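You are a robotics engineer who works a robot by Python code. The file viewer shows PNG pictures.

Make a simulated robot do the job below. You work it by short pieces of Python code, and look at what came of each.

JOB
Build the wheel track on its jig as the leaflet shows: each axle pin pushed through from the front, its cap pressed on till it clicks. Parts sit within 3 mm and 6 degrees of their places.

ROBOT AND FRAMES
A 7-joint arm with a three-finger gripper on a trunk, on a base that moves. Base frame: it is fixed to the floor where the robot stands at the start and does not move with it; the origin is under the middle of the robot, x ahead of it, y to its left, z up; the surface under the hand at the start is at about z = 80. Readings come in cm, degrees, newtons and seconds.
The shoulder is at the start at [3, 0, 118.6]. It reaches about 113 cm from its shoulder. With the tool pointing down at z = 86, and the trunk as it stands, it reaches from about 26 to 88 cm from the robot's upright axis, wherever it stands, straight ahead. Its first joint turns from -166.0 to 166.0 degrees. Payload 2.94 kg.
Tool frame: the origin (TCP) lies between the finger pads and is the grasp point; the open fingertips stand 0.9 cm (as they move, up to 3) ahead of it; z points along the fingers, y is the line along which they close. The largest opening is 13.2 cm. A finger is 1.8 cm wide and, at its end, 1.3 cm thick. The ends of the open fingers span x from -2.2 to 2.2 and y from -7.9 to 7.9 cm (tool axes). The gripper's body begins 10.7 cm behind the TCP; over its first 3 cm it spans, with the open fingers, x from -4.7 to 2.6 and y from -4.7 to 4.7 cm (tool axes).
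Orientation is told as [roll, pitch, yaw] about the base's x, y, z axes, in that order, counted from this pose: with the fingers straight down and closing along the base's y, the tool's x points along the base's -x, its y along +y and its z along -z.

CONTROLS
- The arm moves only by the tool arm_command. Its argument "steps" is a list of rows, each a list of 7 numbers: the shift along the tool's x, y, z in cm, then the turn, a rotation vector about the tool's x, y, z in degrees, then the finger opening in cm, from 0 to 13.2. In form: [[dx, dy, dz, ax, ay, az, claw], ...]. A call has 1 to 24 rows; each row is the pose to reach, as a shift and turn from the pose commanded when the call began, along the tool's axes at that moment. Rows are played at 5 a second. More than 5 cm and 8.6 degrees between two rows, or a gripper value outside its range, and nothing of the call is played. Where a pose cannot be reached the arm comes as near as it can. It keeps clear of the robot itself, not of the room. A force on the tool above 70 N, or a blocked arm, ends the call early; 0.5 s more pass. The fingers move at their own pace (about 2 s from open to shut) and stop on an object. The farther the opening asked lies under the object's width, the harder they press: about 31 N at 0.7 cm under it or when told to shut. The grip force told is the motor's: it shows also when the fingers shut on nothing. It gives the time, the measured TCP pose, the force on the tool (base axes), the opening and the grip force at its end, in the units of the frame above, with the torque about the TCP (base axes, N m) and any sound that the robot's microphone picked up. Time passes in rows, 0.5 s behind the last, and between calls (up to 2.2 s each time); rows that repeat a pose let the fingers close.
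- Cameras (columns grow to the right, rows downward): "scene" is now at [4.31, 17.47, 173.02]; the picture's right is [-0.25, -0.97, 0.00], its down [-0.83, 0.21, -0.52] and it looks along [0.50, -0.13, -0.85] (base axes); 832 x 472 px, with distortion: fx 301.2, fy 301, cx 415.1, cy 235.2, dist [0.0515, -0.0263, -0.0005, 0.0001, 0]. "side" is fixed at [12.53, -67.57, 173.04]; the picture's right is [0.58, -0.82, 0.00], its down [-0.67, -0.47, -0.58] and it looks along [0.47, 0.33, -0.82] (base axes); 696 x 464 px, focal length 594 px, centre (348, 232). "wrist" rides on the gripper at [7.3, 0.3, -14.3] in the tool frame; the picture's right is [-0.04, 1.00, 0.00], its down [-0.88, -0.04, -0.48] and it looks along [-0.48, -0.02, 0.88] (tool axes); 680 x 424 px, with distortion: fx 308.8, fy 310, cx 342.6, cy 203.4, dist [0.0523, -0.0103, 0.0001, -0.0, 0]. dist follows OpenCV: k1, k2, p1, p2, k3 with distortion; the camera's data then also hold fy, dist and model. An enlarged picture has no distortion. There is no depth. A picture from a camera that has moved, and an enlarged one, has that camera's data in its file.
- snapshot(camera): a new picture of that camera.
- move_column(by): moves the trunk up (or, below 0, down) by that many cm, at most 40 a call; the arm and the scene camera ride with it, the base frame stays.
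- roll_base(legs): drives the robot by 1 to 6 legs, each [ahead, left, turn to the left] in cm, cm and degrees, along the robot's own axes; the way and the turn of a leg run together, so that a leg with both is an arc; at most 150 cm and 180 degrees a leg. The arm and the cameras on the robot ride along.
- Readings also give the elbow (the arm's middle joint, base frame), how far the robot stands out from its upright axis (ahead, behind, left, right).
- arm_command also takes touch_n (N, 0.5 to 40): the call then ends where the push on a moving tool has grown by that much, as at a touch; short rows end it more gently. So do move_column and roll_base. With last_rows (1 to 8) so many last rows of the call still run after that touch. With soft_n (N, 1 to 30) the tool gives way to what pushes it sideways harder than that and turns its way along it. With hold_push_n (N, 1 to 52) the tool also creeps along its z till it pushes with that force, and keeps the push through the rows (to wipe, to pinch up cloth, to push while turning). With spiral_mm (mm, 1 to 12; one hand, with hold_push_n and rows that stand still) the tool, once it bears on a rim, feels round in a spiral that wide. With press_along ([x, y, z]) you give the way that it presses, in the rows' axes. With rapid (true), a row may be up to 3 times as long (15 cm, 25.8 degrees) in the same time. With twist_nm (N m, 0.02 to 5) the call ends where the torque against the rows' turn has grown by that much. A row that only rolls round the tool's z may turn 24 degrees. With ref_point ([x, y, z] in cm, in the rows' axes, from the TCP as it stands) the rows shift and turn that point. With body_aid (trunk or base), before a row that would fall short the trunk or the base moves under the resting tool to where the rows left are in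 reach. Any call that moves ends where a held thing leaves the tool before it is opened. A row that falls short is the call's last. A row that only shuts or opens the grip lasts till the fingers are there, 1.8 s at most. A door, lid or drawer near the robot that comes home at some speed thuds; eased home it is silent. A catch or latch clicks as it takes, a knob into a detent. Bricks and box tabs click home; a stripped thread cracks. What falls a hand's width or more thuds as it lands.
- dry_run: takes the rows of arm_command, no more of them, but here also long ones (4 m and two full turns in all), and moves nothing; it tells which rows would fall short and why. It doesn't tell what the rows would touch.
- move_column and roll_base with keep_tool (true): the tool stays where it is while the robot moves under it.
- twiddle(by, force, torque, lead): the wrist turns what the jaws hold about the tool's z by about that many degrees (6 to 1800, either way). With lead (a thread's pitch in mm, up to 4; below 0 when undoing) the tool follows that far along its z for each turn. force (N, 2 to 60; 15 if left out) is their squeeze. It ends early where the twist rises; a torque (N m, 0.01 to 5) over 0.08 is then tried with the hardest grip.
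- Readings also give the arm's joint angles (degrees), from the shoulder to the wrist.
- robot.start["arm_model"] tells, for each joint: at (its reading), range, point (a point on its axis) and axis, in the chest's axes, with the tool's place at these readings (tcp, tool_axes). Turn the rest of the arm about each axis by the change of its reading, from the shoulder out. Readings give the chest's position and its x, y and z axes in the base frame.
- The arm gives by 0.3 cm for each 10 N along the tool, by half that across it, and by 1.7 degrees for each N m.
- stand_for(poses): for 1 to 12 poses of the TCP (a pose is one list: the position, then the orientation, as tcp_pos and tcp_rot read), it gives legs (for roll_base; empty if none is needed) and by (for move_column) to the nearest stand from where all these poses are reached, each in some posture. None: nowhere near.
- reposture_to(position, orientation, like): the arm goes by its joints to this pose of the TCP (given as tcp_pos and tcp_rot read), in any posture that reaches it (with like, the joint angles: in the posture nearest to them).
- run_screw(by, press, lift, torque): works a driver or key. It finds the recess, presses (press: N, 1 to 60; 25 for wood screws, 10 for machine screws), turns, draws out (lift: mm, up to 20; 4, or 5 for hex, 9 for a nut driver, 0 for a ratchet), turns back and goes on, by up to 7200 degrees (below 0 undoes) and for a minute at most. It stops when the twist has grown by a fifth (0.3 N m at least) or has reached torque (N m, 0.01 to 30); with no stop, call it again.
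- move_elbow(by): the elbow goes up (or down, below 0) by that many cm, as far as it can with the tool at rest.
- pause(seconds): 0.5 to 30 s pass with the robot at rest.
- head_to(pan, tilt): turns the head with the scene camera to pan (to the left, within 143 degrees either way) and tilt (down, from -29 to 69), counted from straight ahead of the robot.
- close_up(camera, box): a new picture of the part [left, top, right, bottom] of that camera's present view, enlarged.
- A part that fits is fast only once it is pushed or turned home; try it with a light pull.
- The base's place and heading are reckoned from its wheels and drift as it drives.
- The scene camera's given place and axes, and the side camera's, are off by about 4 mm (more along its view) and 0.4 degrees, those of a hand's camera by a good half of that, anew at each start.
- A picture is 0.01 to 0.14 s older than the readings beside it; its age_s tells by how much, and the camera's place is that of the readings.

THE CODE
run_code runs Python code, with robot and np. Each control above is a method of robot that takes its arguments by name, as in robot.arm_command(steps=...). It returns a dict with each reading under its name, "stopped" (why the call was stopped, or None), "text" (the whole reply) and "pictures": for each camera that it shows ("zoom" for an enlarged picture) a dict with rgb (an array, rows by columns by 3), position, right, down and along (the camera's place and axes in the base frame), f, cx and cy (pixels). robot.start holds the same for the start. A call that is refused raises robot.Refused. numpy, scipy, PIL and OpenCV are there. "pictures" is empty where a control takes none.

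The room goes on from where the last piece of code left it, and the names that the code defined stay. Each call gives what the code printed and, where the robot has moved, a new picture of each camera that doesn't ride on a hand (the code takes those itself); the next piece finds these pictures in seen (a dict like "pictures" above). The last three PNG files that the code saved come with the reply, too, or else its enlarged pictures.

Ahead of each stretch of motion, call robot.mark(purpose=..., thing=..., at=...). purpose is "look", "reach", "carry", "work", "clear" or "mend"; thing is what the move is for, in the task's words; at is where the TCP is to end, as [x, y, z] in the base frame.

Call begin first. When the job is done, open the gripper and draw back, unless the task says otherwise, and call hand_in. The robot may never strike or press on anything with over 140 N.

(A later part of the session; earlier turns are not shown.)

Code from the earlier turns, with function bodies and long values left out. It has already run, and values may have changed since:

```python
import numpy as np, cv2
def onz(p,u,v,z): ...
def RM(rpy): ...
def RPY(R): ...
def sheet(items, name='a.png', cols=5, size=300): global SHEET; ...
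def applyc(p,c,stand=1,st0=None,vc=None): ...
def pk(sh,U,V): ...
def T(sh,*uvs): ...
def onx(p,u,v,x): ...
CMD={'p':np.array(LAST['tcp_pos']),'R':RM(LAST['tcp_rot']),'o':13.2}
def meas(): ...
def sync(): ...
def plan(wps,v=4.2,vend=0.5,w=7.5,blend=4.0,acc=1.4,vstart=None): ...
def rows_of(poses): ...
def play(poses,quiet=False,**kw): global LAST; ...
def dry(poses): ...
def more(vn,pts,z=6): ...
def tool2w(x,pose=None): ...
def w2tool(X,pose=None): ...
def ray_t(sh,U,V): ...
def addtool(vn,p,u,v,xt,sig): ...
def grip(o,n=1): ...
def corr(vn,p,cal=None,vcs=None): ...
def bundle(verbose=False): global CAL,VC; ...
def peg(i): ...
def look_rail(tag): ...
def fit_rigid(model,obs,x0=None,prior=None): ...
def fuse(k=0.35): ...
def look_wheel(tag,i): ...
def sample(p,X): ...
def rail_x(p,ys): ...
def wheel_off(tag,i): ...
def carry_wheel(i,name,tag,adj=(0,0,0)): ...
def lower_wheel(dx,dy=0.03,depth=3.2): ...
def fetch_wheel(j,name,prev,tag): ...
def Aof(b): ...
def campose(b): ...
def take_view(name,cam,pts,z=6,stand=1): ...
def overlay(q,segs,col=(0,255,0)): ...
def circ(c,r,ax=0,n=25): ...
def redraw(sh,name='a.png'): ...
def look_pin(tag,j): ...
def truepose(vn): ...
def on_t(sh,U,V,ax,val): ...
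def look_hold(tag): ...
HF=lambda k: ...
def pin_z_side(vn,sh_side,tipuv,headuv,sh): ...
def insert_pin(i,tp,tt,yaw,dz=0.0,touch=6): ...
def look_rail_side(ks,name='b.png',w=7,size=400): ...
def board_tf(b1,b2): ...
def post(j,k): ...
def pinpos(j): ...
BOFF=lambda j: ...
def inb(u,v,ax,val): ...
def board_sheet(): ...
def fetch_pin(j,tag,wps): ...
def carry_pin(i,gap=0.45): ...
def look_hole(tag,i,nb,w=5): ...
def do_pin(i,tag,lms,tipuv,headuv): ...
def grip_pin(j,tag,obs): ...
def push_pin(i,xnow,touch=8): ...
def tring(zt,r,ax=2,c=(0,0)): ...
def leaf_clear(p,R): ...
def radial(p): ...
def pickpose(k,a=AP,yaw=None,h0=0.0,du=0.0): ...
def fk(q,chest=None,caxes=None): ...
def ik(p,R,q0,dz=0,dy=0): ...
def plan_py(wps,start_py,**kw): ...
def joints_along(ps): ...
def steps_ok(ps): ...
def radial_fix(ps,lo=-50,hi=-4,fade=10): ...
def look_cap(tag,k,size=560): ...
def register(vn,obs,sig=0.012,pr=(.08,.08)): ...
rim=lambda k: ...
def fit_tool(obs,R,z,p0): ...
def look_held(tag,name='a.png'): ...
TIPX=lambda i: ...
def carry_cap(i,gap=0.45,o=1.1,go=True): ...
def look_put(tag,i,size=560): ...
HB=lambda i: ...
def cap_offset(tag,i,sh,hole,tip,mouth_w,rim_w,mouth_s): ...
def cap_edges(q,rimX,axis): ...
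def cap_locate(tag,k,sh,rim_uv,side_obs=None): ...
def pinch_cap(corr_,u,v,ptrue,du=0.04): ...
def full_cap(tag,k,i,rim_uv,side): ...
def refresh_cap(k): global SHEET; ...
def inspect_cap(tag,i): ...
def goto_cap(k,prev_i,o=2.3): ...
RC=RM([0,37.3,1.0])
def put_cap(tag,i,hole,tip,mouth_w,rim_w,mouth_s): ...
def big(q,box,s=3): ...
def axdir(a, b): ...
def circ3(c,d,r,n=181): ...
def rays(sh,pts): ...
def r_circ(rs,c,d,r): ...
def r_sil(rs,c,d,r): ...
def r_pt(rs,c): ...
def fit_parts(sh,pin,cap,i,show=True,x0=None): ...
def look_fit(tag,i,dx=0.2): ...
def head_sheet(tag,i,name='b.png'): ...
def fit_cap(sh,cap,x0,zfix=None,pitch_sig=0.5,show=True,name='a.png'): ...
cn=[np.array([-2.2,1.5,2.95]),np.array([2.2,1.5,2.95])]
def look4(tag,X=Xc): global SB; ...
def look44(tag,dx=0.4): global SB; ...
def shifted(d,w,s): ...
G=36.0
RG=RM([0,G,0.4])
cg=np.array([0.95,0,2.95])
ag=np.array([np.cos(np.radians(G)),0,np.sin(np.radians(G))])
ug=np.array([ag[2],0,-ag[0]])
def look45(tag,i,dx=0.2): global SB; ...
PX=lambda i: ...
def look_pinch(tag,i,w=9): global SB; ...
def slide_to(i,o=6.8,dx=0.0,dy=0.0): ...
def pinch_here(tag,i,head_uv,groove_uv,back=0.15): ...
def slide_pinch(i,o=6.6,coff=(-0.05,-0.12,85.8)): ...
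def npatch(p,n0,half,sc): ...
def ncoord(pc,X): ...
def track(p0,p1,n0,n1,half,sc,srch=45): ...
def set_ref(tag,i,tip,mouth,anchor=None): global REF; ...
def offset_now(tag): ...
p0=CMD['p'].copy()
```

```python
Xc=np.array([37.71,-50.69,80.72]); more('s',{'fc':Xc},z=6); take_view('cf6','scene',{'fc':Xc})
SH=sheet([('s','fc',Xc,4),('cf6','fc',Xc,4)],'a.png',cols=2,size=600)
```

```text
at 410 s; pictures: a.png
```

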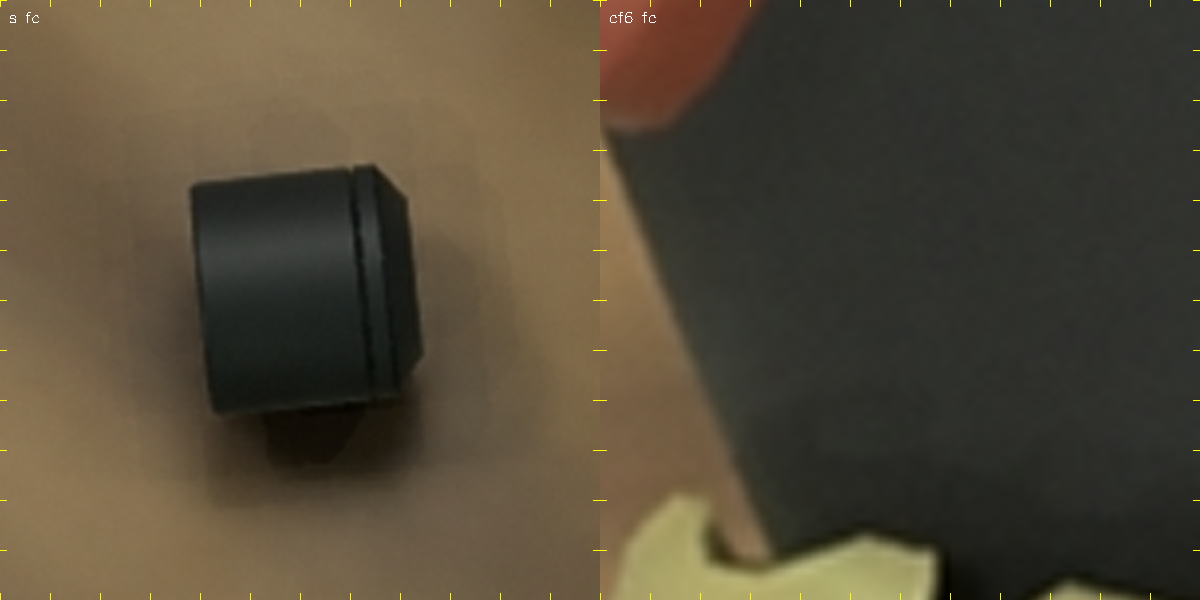

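```python
A=onz(*pk(SH,203,299),80.72); B=onz(*pk(SH,386,282),80.72); yaw=np.degrees(np.arctan2(*(B-A)[1::-1])); print(A,B,yaw)
MF=A.copy()
CMD['p']=CMD['p']+[0.05,0.2,0.2]
G1=8.0; RF=RM([0,G1,yaw]); a1=np.array([np.cos(np.radians(G1)),0,np.sin(np.radians(G1))]); u1=np.array([a1[2],0,-a1[0]])
MP1=cg+0.80*a1+0.24*u1; print(MP1)
pp=MF-RF@MP1; print('pick',pp,'low corner',(pp+RF@[-2.2,1,2.95])[2])
p0=CMD['p'].copy(); o=2.6; pq=pp+[0,0,0.55]
wps=[(p0+[0.8,0,1.0],RC,o),(p0+[0.6,0.3,3.2],RM([0,35,0]),o),(np.array([52.5,-60.0,91.8]),RM([0,26,-5]),o),(np.array([42.5,-54.0,90.5]),RM([0,11,yaw+10]),o),(pq+[0,0,2.4],RF,o),(pq,RF,o)]
CMD_o=CMD['o']; CMD['o']=o
ps=plan(wps,v=3.8,w=7.4,vend=0.4,acc=1.0,vstart=0.6,blend=2.5); CMD['o']=CMD_o
for p,R,_ in ps: print(p,RPY(R),[tuple(map(float,(p+R@c)[[0,2]].round(1))) for c in cn], round(leaf_clear(p,R),1))
print(steps_ok(ps)); dry(ps)
lo=[(p+R@c) for p,R,_ in ps for c in cn]; assert all(not(47.5<q[0]<51.4 and q[2]<86.4) for q in lo)
robot.mark(purpose='clear',thing='cap',at=list(p0+[0.8,0,3])); play([(p0,RC,o)],quiet=True)
robot.mark(purpose='mend',thing='cap',at=list(pp))
r=play(ps)
Xc=(A+B)/2
V=take_view('wp5','wrist',{'fc':Xc},z=5); more('s',{'fc':Xc,'c6':HB(5)+[.7,0,0]},z=6); print('cam pose',V['pos'],RPY(V['R']))
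sheet([('s','c6',HB(5)+[.2,0,0],6)],'b.png',cols=1,size=500)
SH=sheet([('wp5','fc',Xc,4.5),('s','fc',Xc,4.5)],'a.png',cols=2,size=900)
```

```text
[ 37.35 -50.15  80.72] [ 38.14 -51.09  80.72] -49.56056755665552
[1.78 0.   2.82]
pick [ 38.74 -51.79  83.27] low corner 80.0416047319758
[ 55.26 -62.06  86.12] [-0.  37.3  1. ] [(55.2, 82.4), (51.7, 85.1)] 3.5
[ 55.66 -61.96  87.41] [-0.01 36.55  0.67] [(55.7, 83.7), (52.1, 86.4)] 4.2
[ 55.02 -61.47  89.36] [-0.07 33.53 -0.86] [(55.3, 85.7), (51.6, 88.1)] 7.1
[ 53.17 -60.39  91.06] [-0.14 28.13 -4.13] [(53.8, 87.4), (49.9, 89.5)] 10.8
[ 51.3  -59.28  91.64] [-0.53 24.24 -9.34] [(52.3, 88.0), (48.4, 89.8)] 13.2
[ 49.51 -58.21  91.41] [ -1.03  21.55 -15.7 ] [(50.8, 87.8), (46.9, 89.5)] 14.8
[ 47.72 -57.13  91.18] [ -1.2   18.83 -21.92] [(49.3, 87.6), (45.4, 89.1)] 16.5
[ 45.92 -56.05  90.95] [ -1.07  16.1  -28.04] [(47.7, 87.5), (44.0, 88.7)] 18.4
[ 44.13 -54.98  90.71] [ -0.64  13.4  -34.09] [(46.2, 87.3), (42.6, 88.3)] 20.3
[ 42.26 -53.86  89.98] [ -0.15  10.97 -40.03] [(44.4, 86.7), (41.1, 87.5)] 22.0
[ 40.52 -52.83  88.24] [ -0.07   9.41 -44.85] [(42.8, 85.0), (39.7, 85.7)] 22.9
[ 39.16 -52.04  86.62] [ -0.03   8.33 -48.45] [(41.4, 83.4), (38.6, 84.0)] 23.5
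[ 38.75 -51.79  85.18] [ -0.     8.   -49.55] [(41.0, 82.0), (38.2, 82.6)] 23.2
[ 38.74 -51.79  84.18] [  0.     8.   -49.56] [(41.0, 81.0), (38.2, 81.6)] 22.7
[ 38.74 -51.79  83.82] [  0.     8.   -49.56] [(41.0, 80.6), (38.2, 81.2)] 22.5
(np.float64(2.74), np.float64(6.74))
15 every row is in reach
t 414.9 pos [38.78, -51.68, 83.66] rot [0.1, 7.9, -49.5] F [-0.1, 0.1, 0.3] T [0.01, -0.01, 0.01] op 2.61 gf 0.2 | None ["joints allow a turn about the tool's z of: [160.0, -180.0]"]
   n 15 err [ 0.04  0.11 -0.16] [-0.01 -0.14  0.05] J [40.3, 18.5, 43.9, 93.9, 2.7, 31.3, 6.9]
cam pose [ 38.83 -51.73  83.66] [ -0.01   7.95 -49.53]
at 415 s; pictures: scene, side, b.png, a.png
```

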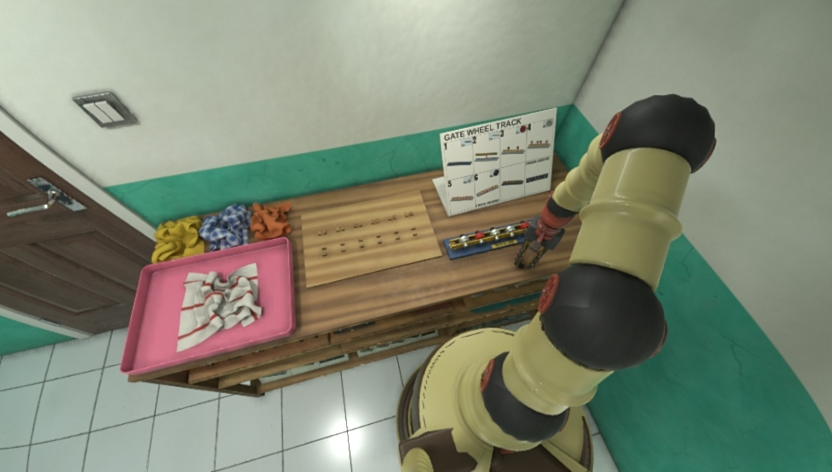

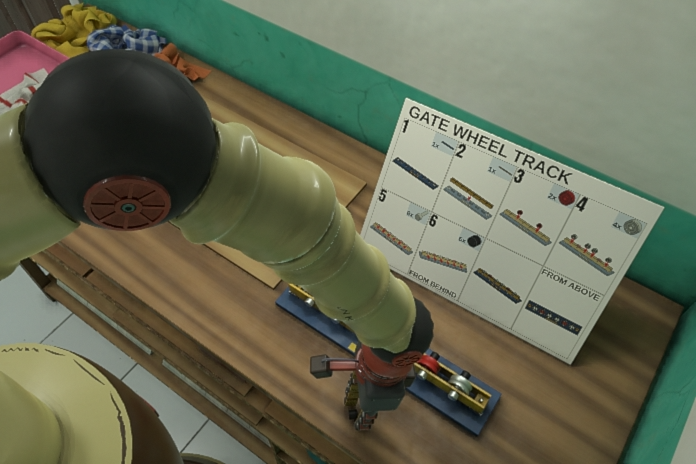

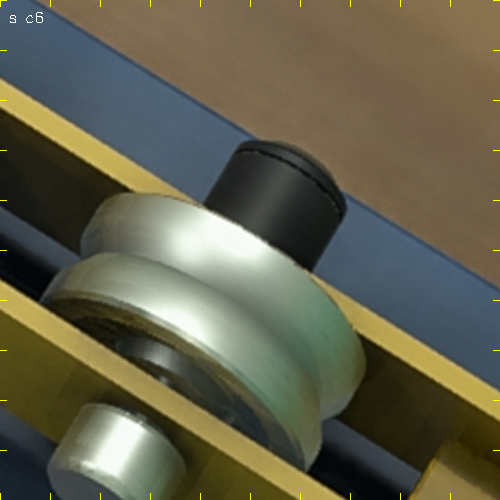

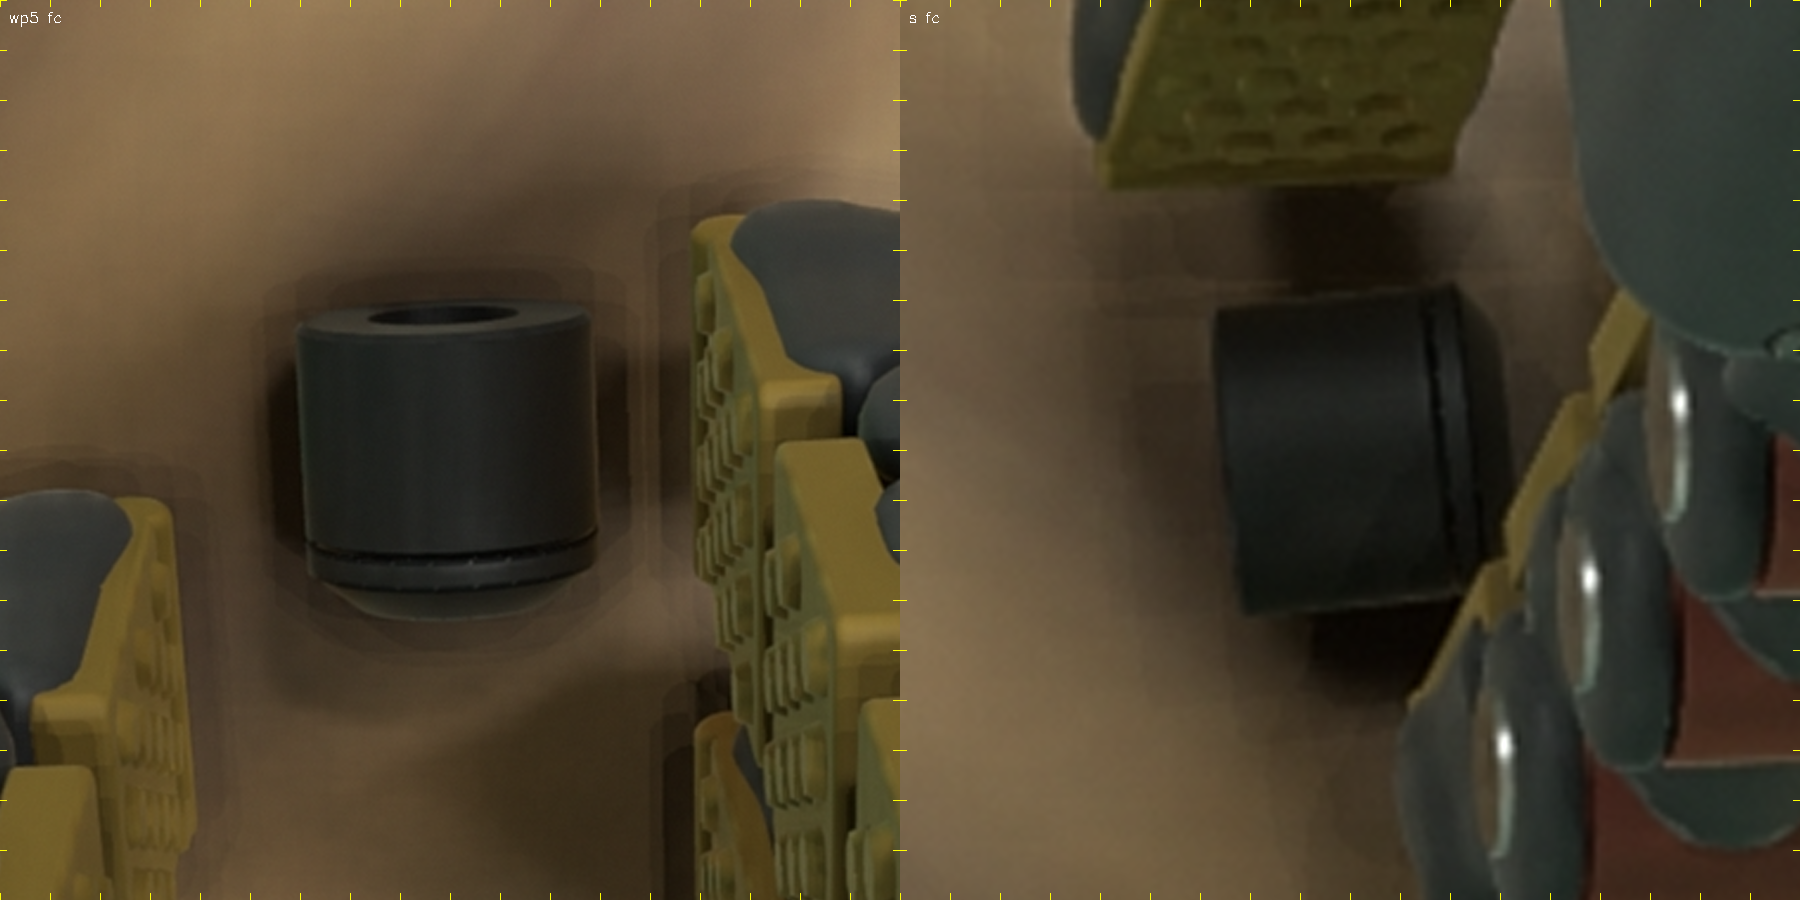

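```python
tp=register('wp5',[(MF,(SH,443,315))],sig=0.005,pr=(.1,.05)); print(tp[0],tp[0]-CMD['p'])
c=T(SH,(696,228),(1108,186)); print('pair corner',c,'by pose',tool2w([2.2,1.3,2.9],tp))
mt=w2tool(MF,tp); d=tp[1]@(mt-MP1); print(mt,d)
dz=c[0][2]-tool2w([2.2,1.3,2.9],tp)[2]; d[2]-=np.clip(dz,-.1,.1)*0.5; d[2]+=0.04; print(d)
p0=CMD['p'].copy()
r=play([(p0+[d[0],d[1],d[2]*f],RF,2.6) for f in (0.55,1.0)],touch_n=4)
p0=CMD['p'].copy()
r=play([(p0,RF,1.1)])
V=take_view('wp6','wrist',{'fc':Xc},z=5); more('s',{'fc':Xc},z=6); print('cam pose',V['pos'],RPY(V['R']))
SH=sheet([('wp6','fc',Xc,4.5),('s','fc',Xc,4.5)],'a.png',cols=2,size=900)
```

```text
reg [-0.14 -0.1  -0.   -0.    0.    0.  ] res [0.]
[ 38.69 -51.83  83.66] [-0.05 -0.04 -0.16]
pair corner (array([ 37.95, -49.01,  81.46]), [0.01, 0.01]) by pose [ 38.01 -49.02  81.09]
[1.72 0.07 3.21] [ 0.05  0.04 -0.39]
[ 0.05  0.04 -0.4 ]
t 415.8 pos [38.71, -51.77, 83.28] rot [0.1, 7.9, -49.5] F [-0.1, -0.7, 0.9] T [0.0, 0.02, -0.01] op 2.61 gf 0.0 | None ["joints allow a turn about the tool's z of: [160.0, -180.0]"]
   n 2 err [-0.09 -0.02 -0.14] [-0.01 -0.14  0.05] J [40.3, 18.9, 44.0, 93.7, 2.7, 30.9, 6.9]
t 417.6 pos [38.64, -51.78, 83.39] rot [0.1, 8.1, -49.5] F [-0.3, 1.5, 2.6] T [0.1, 0.0, -0.04] op 1.48 gf 15.7 | None ['mean force: [-0.1, -0.1, 0.46]', "joints allow a turn about the tool's z of: [160.0, -180.0]"]
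   n 1 err [-0.16 -0.03 -0.03] [ 0.14 -0.01  0.05] J [40.2, 19.1, 43.9, 93.5, 2.8, 31.3, 6.9]
cam pose [ 38.78 -51.75  83.44] [ -0.01   8.14 -49.5 ]
at 418 s; pictures: scene, side, a.png
```

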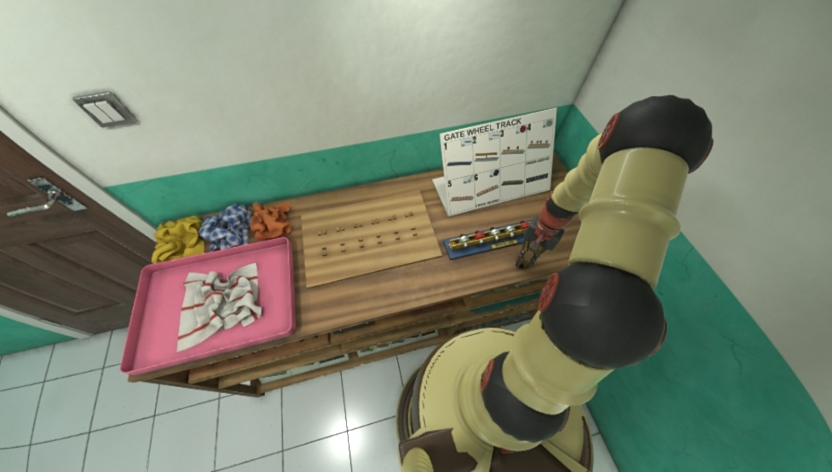

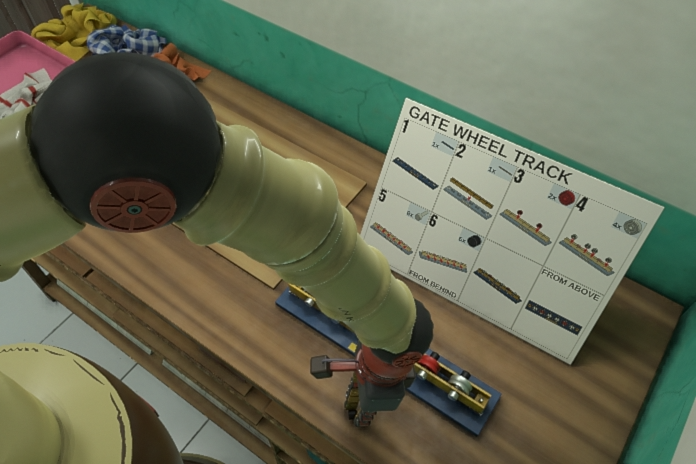

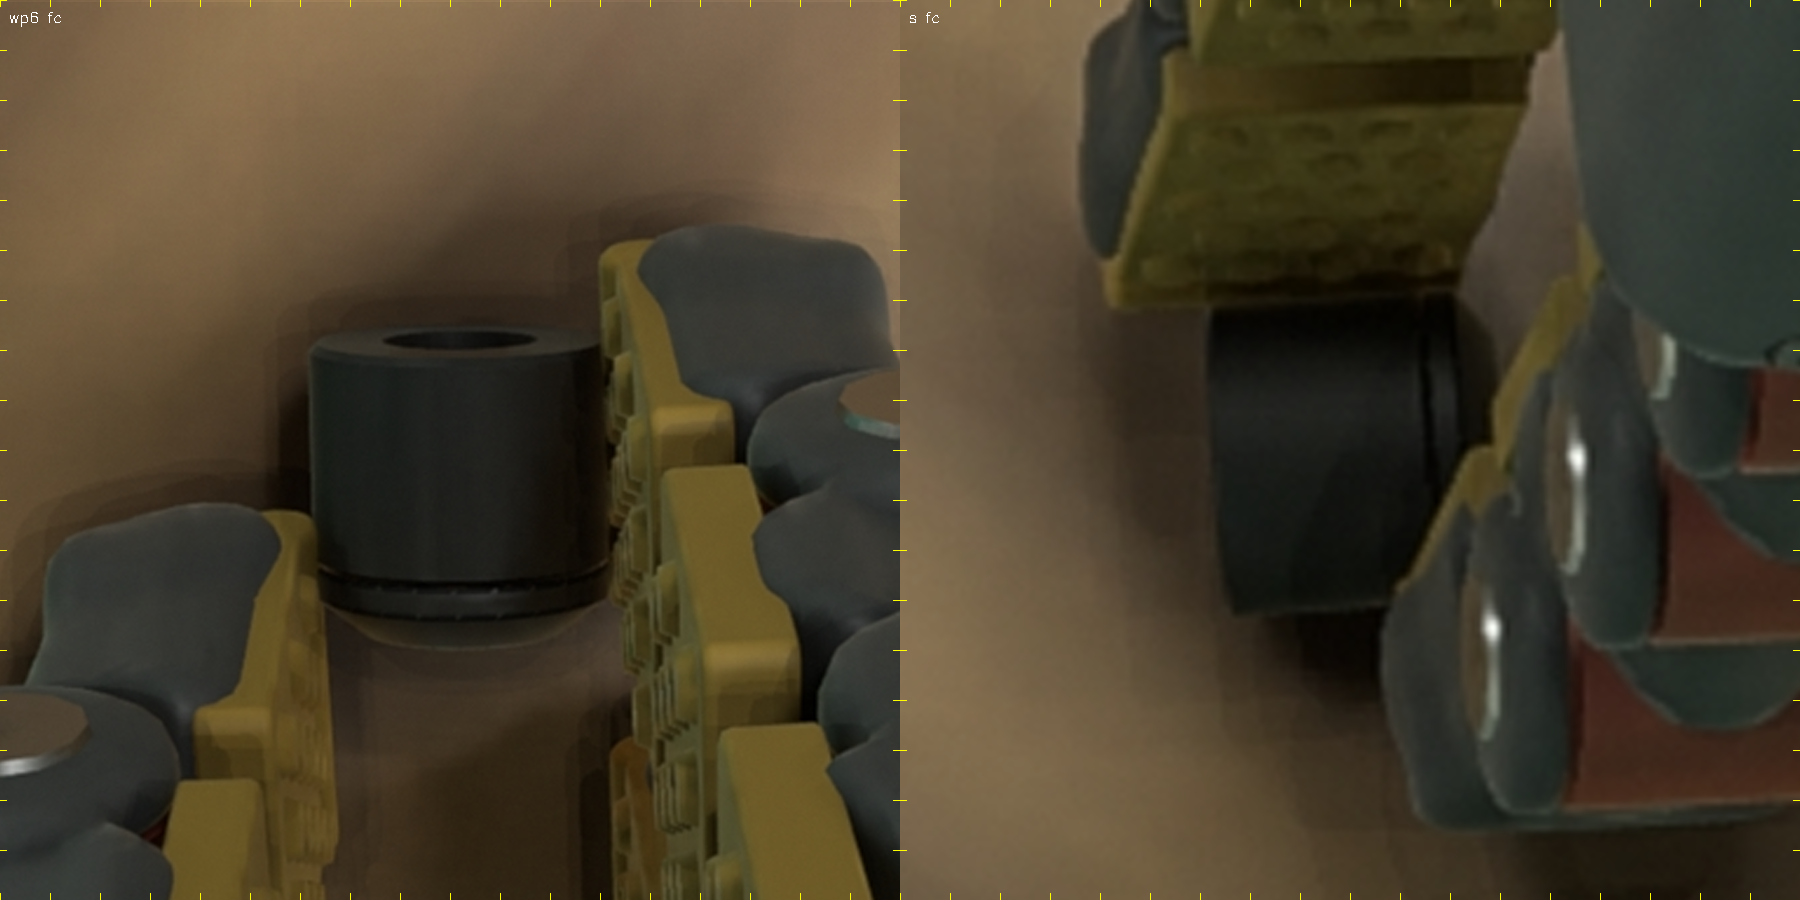

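```python
R8=RM([0,8,-1.0]); MT=np.array([1.78,0.0,2.88]); o=1.1; p0=CMD['p'].copy()
lay=np.array([52.5,-50.97,82.08])-R8@MT+[0.08,0.0,0.08]
wps=[(p0+[0,0,2.5],RF,o),(np.array([44.5,-51.5,90.3]),RM([0,8,-28]),o),(np.array([54.4,-51.0,90.5]),RM([0,8,-2]),o),(lay+[0.75,0,3.5],R8,o),(lay+[0.6,0,0.7],R8,o),(lay+[0.3,0,0.45],R8,o)]
ps=plan(wps,v=3.6,w=7.2,vend=0.4,acc=1.0,vstart=0.7,blend=2.5)
cc=[MT+[0.1,0,0.73],np.array([-2.2,1,2.95]),np.array([2.2,1,2.95]),np.array([0.4,0,3.6])]
for p,R,_ in ps: print(p,RPY(R),[tuple(map(float,(p+R@c)[[0,2]].round(1))) for c in cc])
lo=[(p+R@c) for p,R,_ in ps for c in cc]; assert all(not(47.5<q[0]<51.6 and q[2]<86.2) for q in lo)
print(steps_ok(ps)); dry(ps)
robot.mark(purpose='mend',thing='cap',at=list(lay))
r=play(ps)
Xc=np.array([53.2,-50.97,82.4])
SH=look4('r5',Xc)
```

```text
[ 38.8  -51.75  84.12] [  0.     8.   -49.56] [(37.3, 80.8), (40.7, 80.9), (37.9, 81.5), (38.2, 80.6)]
[ 38.93 -51.74  85.66] [  0.     8.   -49.04] [(37.4, 82.3), (40.8, 82.4), (38.0, 83.0), (38.3, 82.1)]
[ 40.16 -51.69  86.97] [ -0.    8.  -44.4] [(38.5, 83.7), (42.1, 83.7), (39.0, 84.4), (39.5, 83.5)]
[ 42.06 -51.61  88.42] [ -0.     8.   -37.23] [(40.2, 85.1), (44.1, 85.2), (40.6, 85.8), (41.3, 84.9)]
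[ 44.   -51.52  89.8 ] [  0.     8.   -30.07] [(42.0, 86.5), (46.0, 86.6), (42.3, 87.2), (43.2, 86.3)]
[ 46.44 -51.4   90.34] [  0.    8.  -22.9] [(44.3, 87.0), (48.5, 87.1), (44.4, 87.7), (45.6, 86.8)]
[ 49.17 -51.26  90.39] [  0.     8.   -15.73] [(46.9, 87.1), (51.1, 87.2), (47.0, 87.8), (48.3, 86.9)]
[ 51.9  -51.13  90.45] [-0.    8.   -8.56] [(49.6, 87.1), (53.8, 87.2), (49.5, 87.8), (51.0, 86.9)]
[ 54.24 -51.01  90.25] [ 0.    8.   -2.61] [(51.9, 86.9), (56.1, 87.0), (51.7, 87.6), (53.3, 86.7)]
[ 55.32 -51.01  88.32] [ 0.    8.   -1.14] [(53.0, 85.0), (57.1, 85.1), (52.8, 85.7), (54.4, 84.8)]
[ 55.4  -51.01  86.57] [ 0.  8. -1.] [(53.0, 83.3), (57.2, 83.3), (52.8, 84.0), (54.5, 83.1)]
[ 55.31 -51.01  85.49] [ 0.  8. -1.] [(52.9, 82.2), (57.1, 82.3), (52.7, 82.9), (54.4, 82.0)]
[ 55.04 -51.01  85.21] [ 0.  8. -1.] [(52.7, 81.9), (56.8, 82.0), (52.5, 82.6), (54.1, 81.7)]
(np.float64(2.73), np.float64(7.17))
13 every row is in reach
t 420.6 pos [55.04, -51.15, 85.23] rot [0.0, 7.9, -1.1] F [-0.5, 0.0, -0.3] T [-0.01, 0.03, 0.0] op 1.48 gf 16.6 | None ["joints allow a turn about the tool's z of: [190.0, -150.0]"]
   n 13 err [-0.   -0.14  0.02] [-0.  -0.1 -0.1] J [27.2, 31.9, 35.0, 76.5, -5.1, 43.6, -22.2]
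cam pose [ 55.08 -50.89  85.19] [-0.17  8.1  -1.11]
at 421 s; pictures: scene, side, b.png, a.png
```

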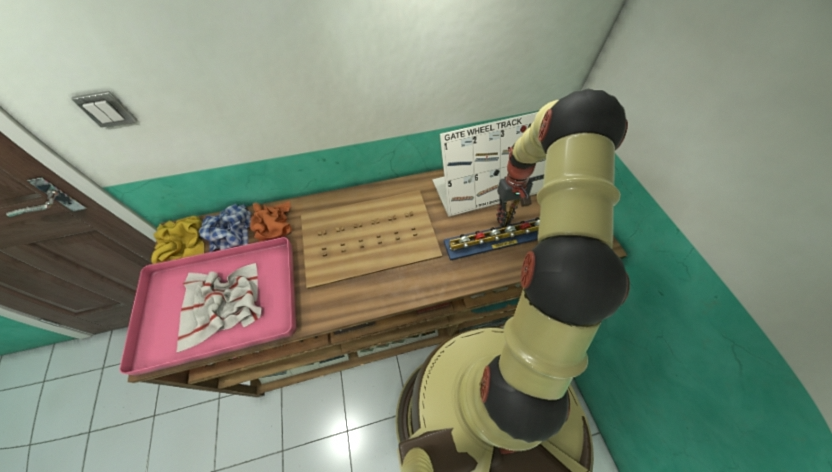

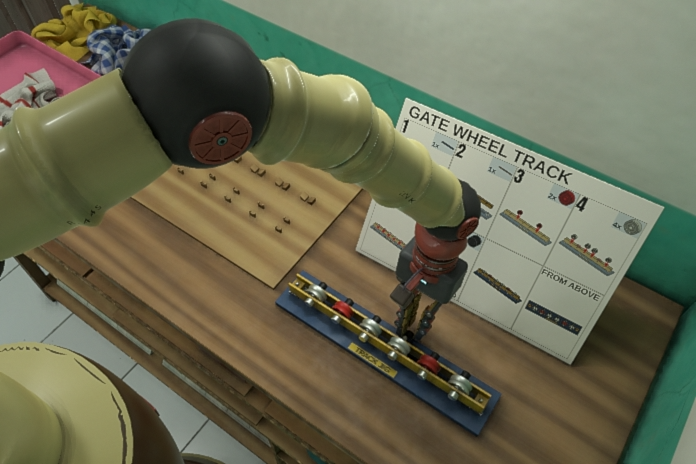

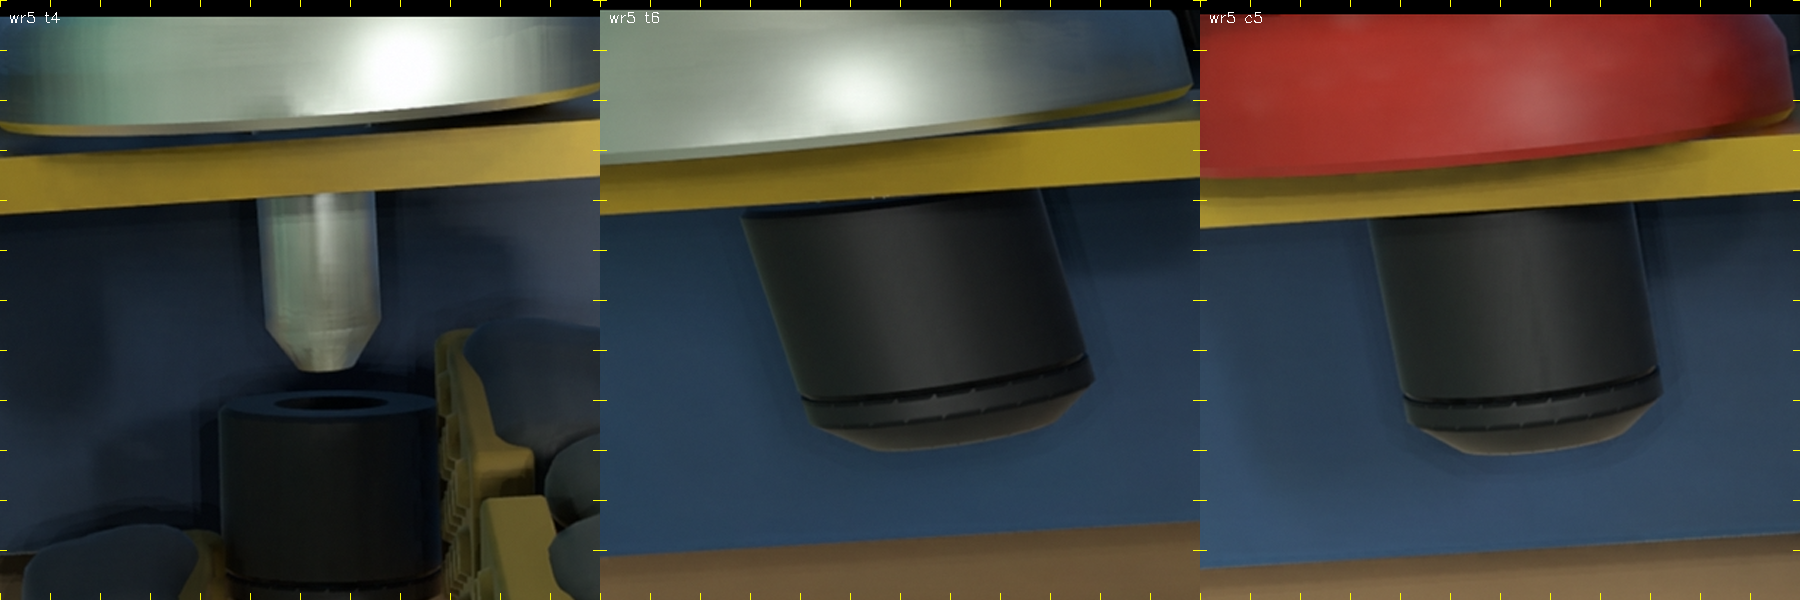

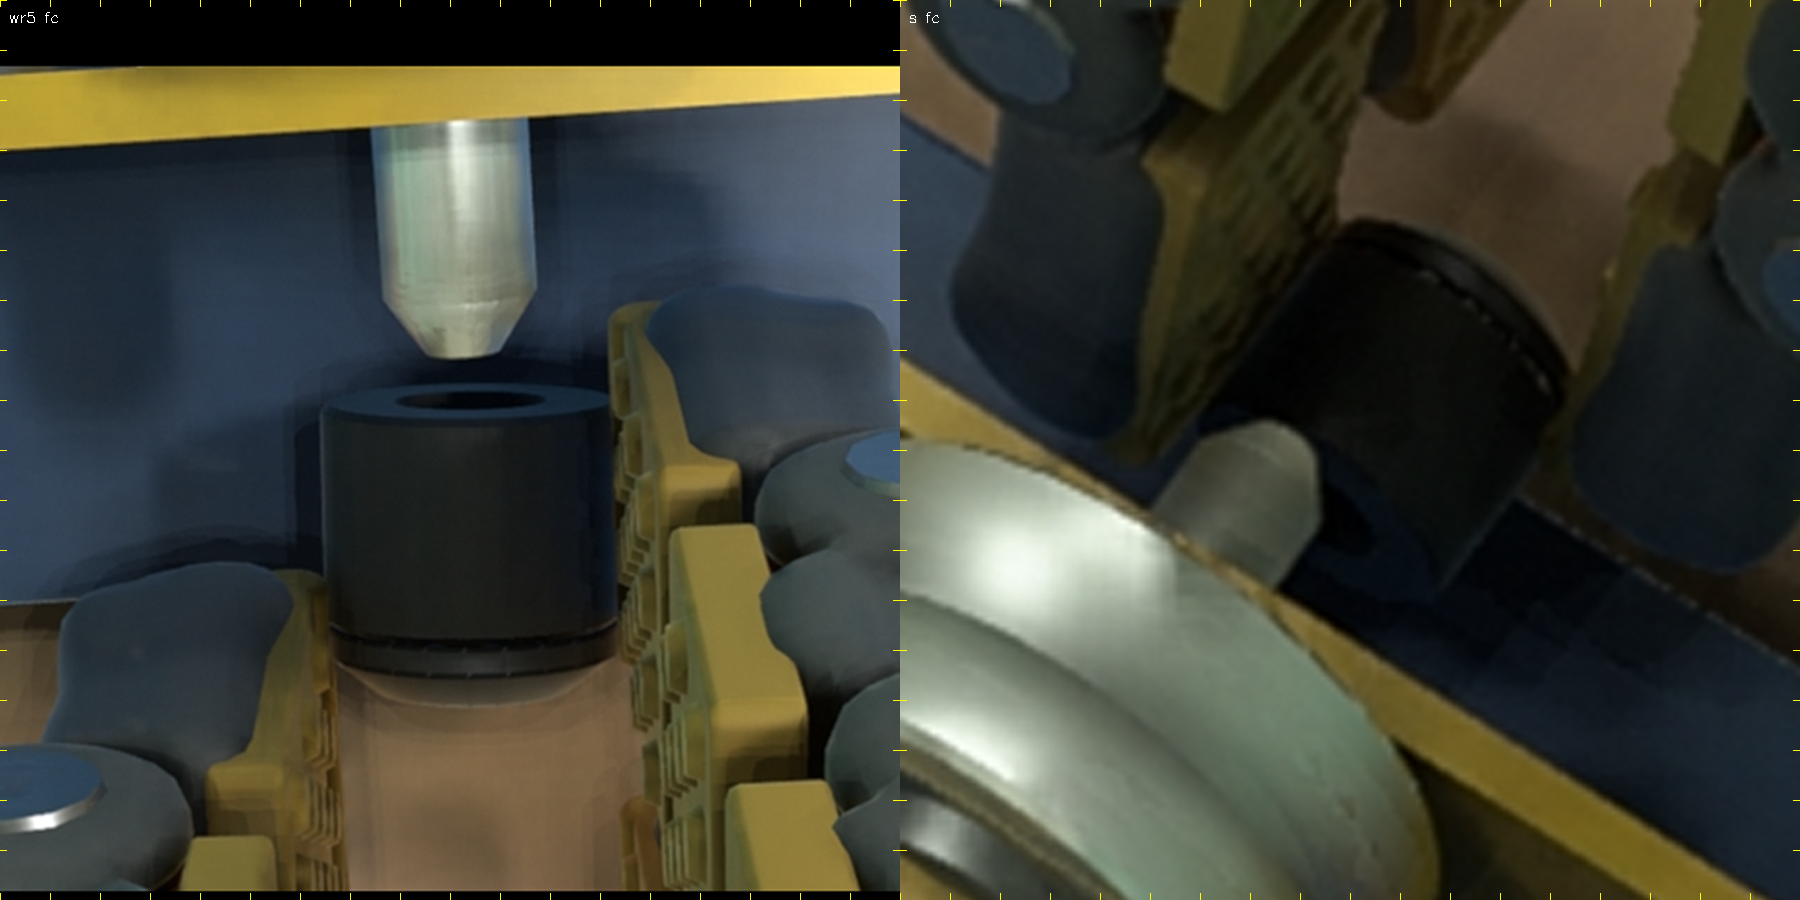

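```python
t4=np.array([52.40,-50.98,83.85])
tp=register('wr5',[(t4,(SH,463,353))],sig=0.005,pr=(.1,.05)); print(tp[0],tp[0]-CMD['p'])
cap={'sil':[(322,430),(329,610),(611,420),(1235,365),(1325,245),(1455,570),(1540,445)],'c':[(469,400)],'mouth':[(469,424),(1425,600)],'groove':[(400,642),(480,645),(570,638),(1400,250),(1470,295),(1530,355)]}
xc4=fit_cap(SH,cap,[52.85,-51.0,82.55,0,-3],pitch_sig=1.0,show=False)
m=xc4[:3]; dy=-xc4[4]; Rn=RM([0,8,-1.0+dy]); mt=w2tool(m,tp); print(mt,dy)
p0=CMD['p'].copy(); tgt=p0+(np.array([52.5,-50.97,82.08])-Rn@mt-tp[0]); print(tgt-p0)
ps=[(tgt+[0.12,0,0.25],Rn,1.1),(tgt+[0,0,0.12],Rn,1.1),(tgt+[0,0,0.02],Rn,1.1),(tgt+[0,0,-0.06],Rn,1.1)]
r=play(ps,touch_n=2.5)
if r['stopped']: CMD['p']=tgt.copy(); CMD['R']=Rn
Xc=np.array([53.1,-50.97,82.08]); SH=look4('r5b',Xc)
```

```text
reg [-0.1  -0.13 -0.01 -0.    0.    0.  ] res [0.]
[ 54.98 -51.02  85.17] [-0.06 -0.01 -0.04]
mouth [52.847, -50.999, 82.485] pitch,yaw [ 0.46 -1.49] rms 1.35 sd [0.01, 0.005, 0.023, 0.688, 0.428]
[ 1.73 -0.01  2.96] 1.4901379289946648
[-0.35  0.08 -0.4 ]
t 422.1 pos [54.61, -50.88, 84.71] rot [0.1, 8.2, 0.3] F [-0.3, -0.2, 0.3] T [-0.01, 0.0, -0.02] op 1.48 gf 16.2 | stopped in row 4: the force on the tool changed by as much as was asked; the commanded pose now lies on the row's line, as far along as the tool got ["joints allow a turn about the tool's z of: [190.0, -140.0]", "stopped in row 4: the force on the tool changed by as much as was asked; the commanded pose now lies on the row's line, as far along as the tool got"]
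   n 4 err [-0.08  0.05 -0.04] [ 0.1  0.2 -0.2] J [27.2, 32.0, 35.2, 76.7, -5.3, 43.2, -23.3]
cam pose [ 54.82 -50.87  84.76] [0.05 8.19 0.18]
at 422 s; pictures: scene, side, b.png, a.png
```

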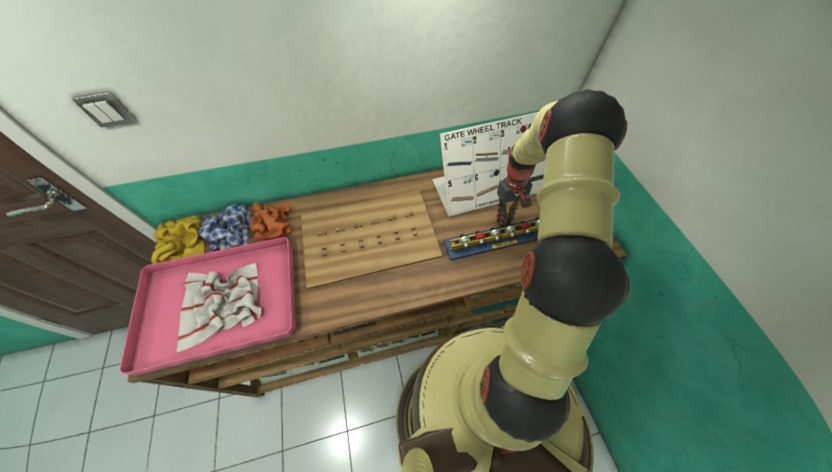

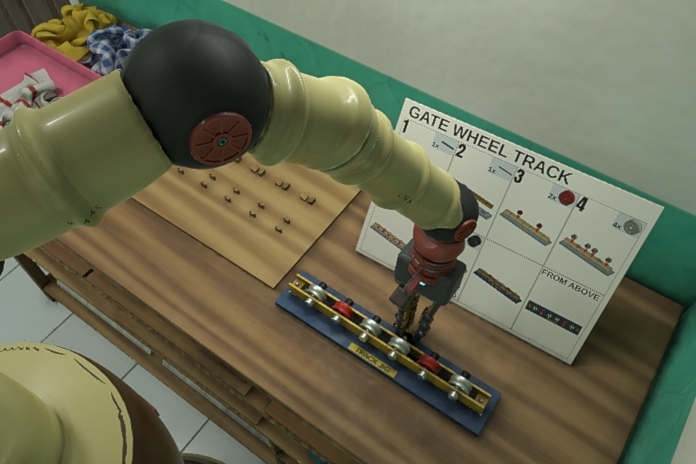

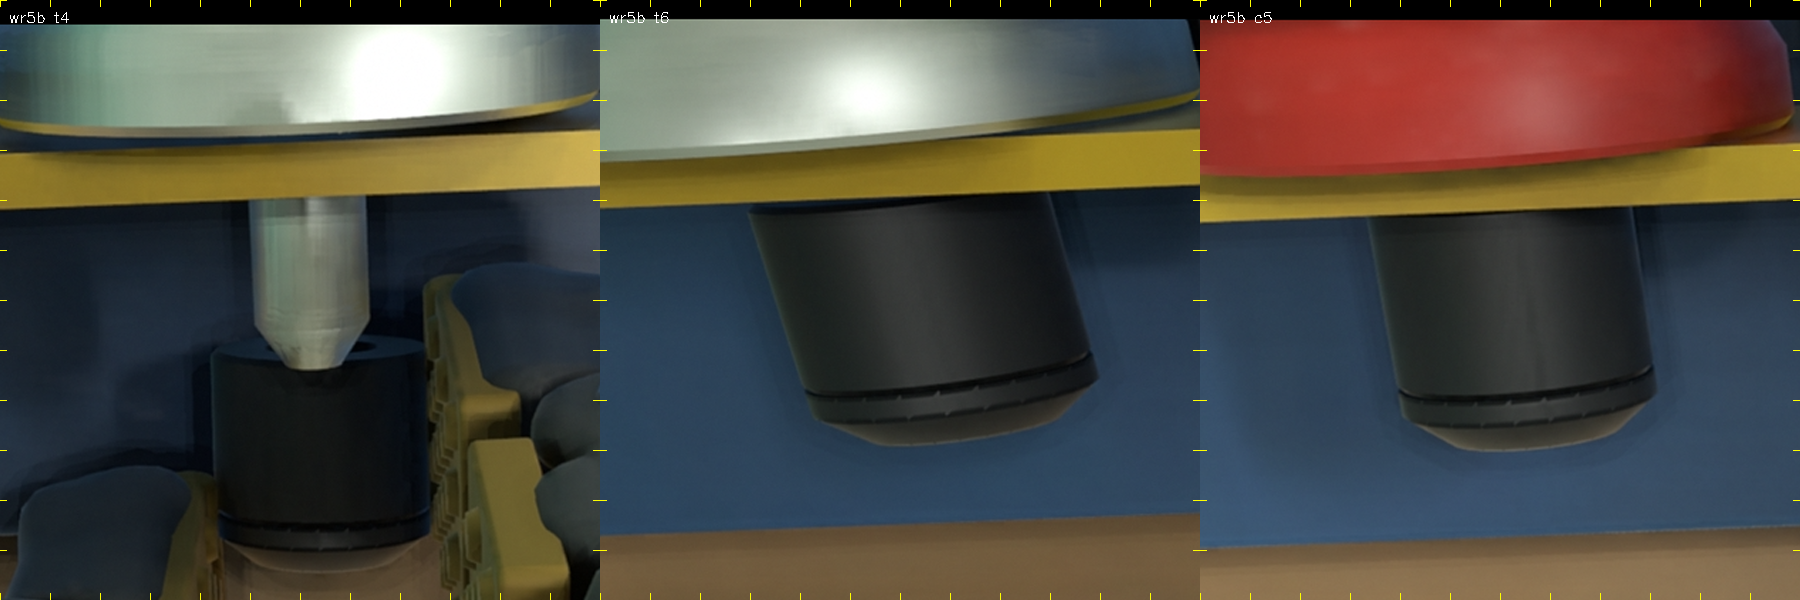

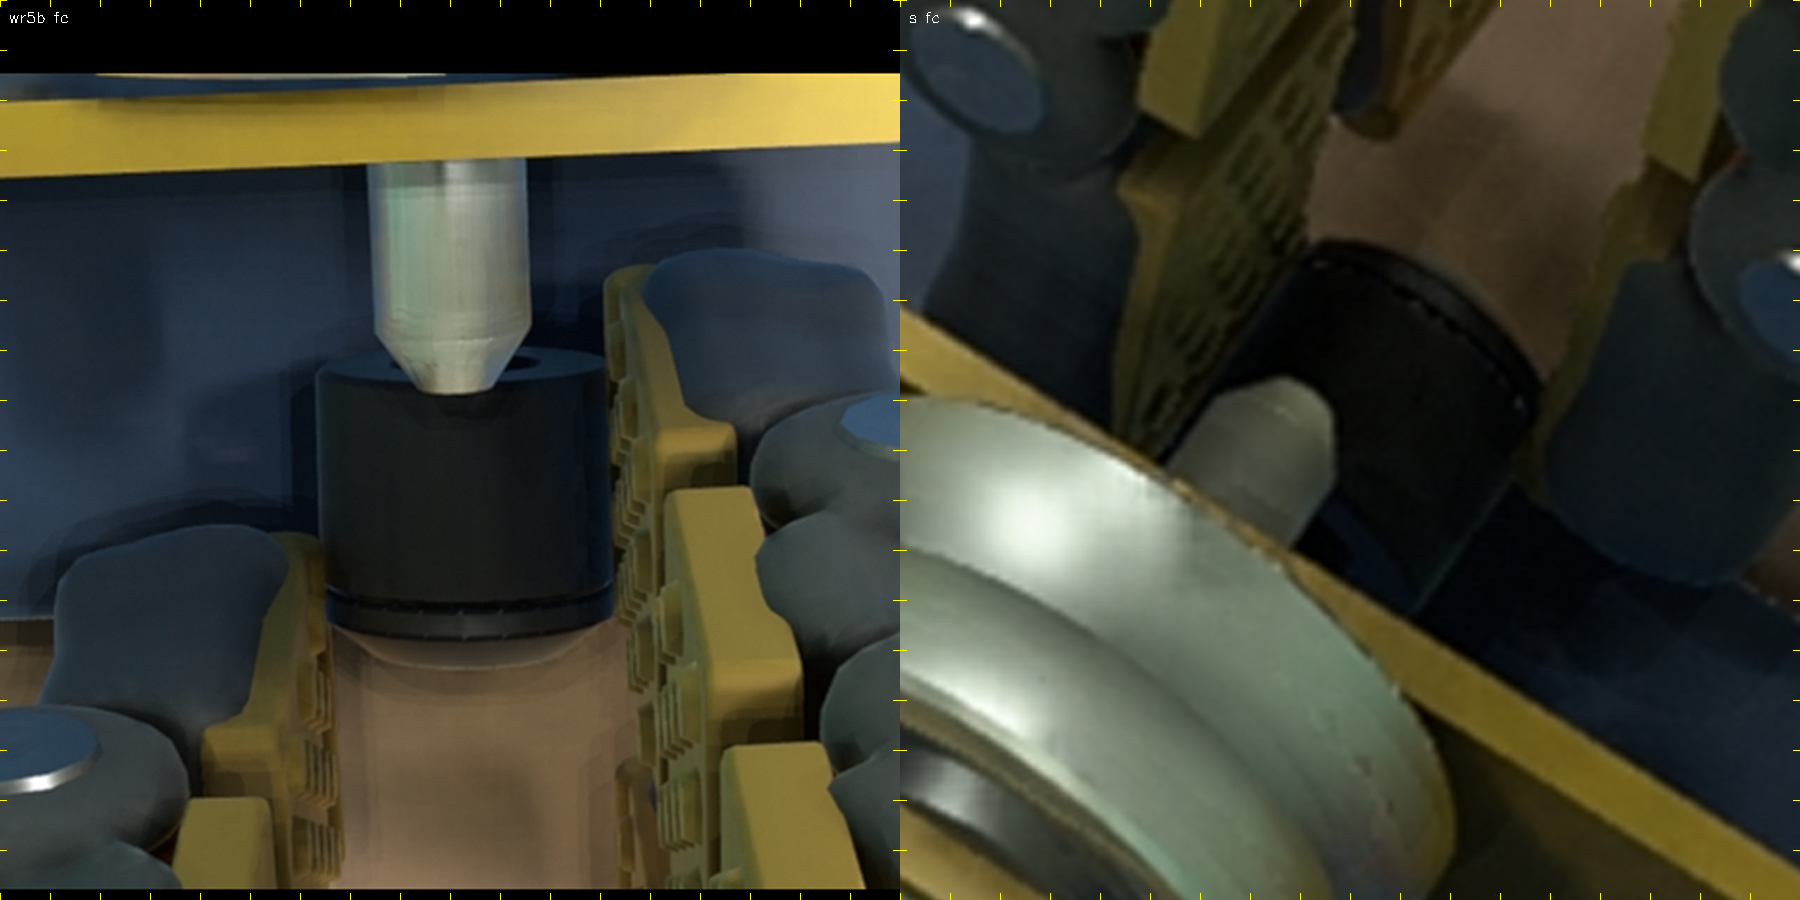

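```python
tp=register('wr5b',[(t4,(SH,455,388))],sig=0.005,pr=(.1,.05)); Mp=onz(*pk(SH,463,364),82.08); print(tp[0],tp[0]-CMD['p'],Mp)
MG=cg+1.0*ag+0.01*ug
p0=CMD['p'].copy(); Rc=CMD['R'].copy(); c0=p0+Rc@cg; pe=Mp-RG@MG+[0.06,-0.04,0.06]; c1=pe+RG@cg; print(c0,c1)
play([(p0,Rc,2.1)],quiet=True)
ps=[]
for f in (0.15,0.4,0.65,0.87,1.0):
    R=RM([0,8+(G-8)*f,0.45]); c=c0+(c1-c0)*min(1,f*1.5); ps.append((c-R@cg,R,2.1))
print(steps_ok(ps),leaf_clear(*ps[-1][:2])); r=play(ps)
SH=look4('r5c',Xc)
```

```text
reg [-0.08 -0.07 -0.01 -0.    0.    0.  ] res [0.]
[ 54.73 -50.95  84.74] [ 0.04 -0.02 -0.07] [ 52.59 -50.96  82.08]
[ 53.34 -50.94  82.02] [ 53.65 -50.99  82.13]
(np.float64(0.46), np.float64(7.0)) 1.81
t 424.4 pos [56.15, -50.99, 83.93] rot [-0.1, 36.2, 0.1] F [-0.1, -0.2, -0.5] T [0.0, 0.0, -0.03] op 2.1 gf 0.1 | None ["joints allow a turn about the tool's z of: [190.0, -150.0]"]
   n 5 err [-0.   -0.02 -0.03] [-0.08  0.2  -0.29] J [22.4, 55.8, 22.7, 55.4, -13.4, 80.0, -16.1]
cam pose [ 56.41 -50.95  83.83] [-0.25 36.21  0.12]
at 424 s; pictures: scene, side, b.png, a.png
```

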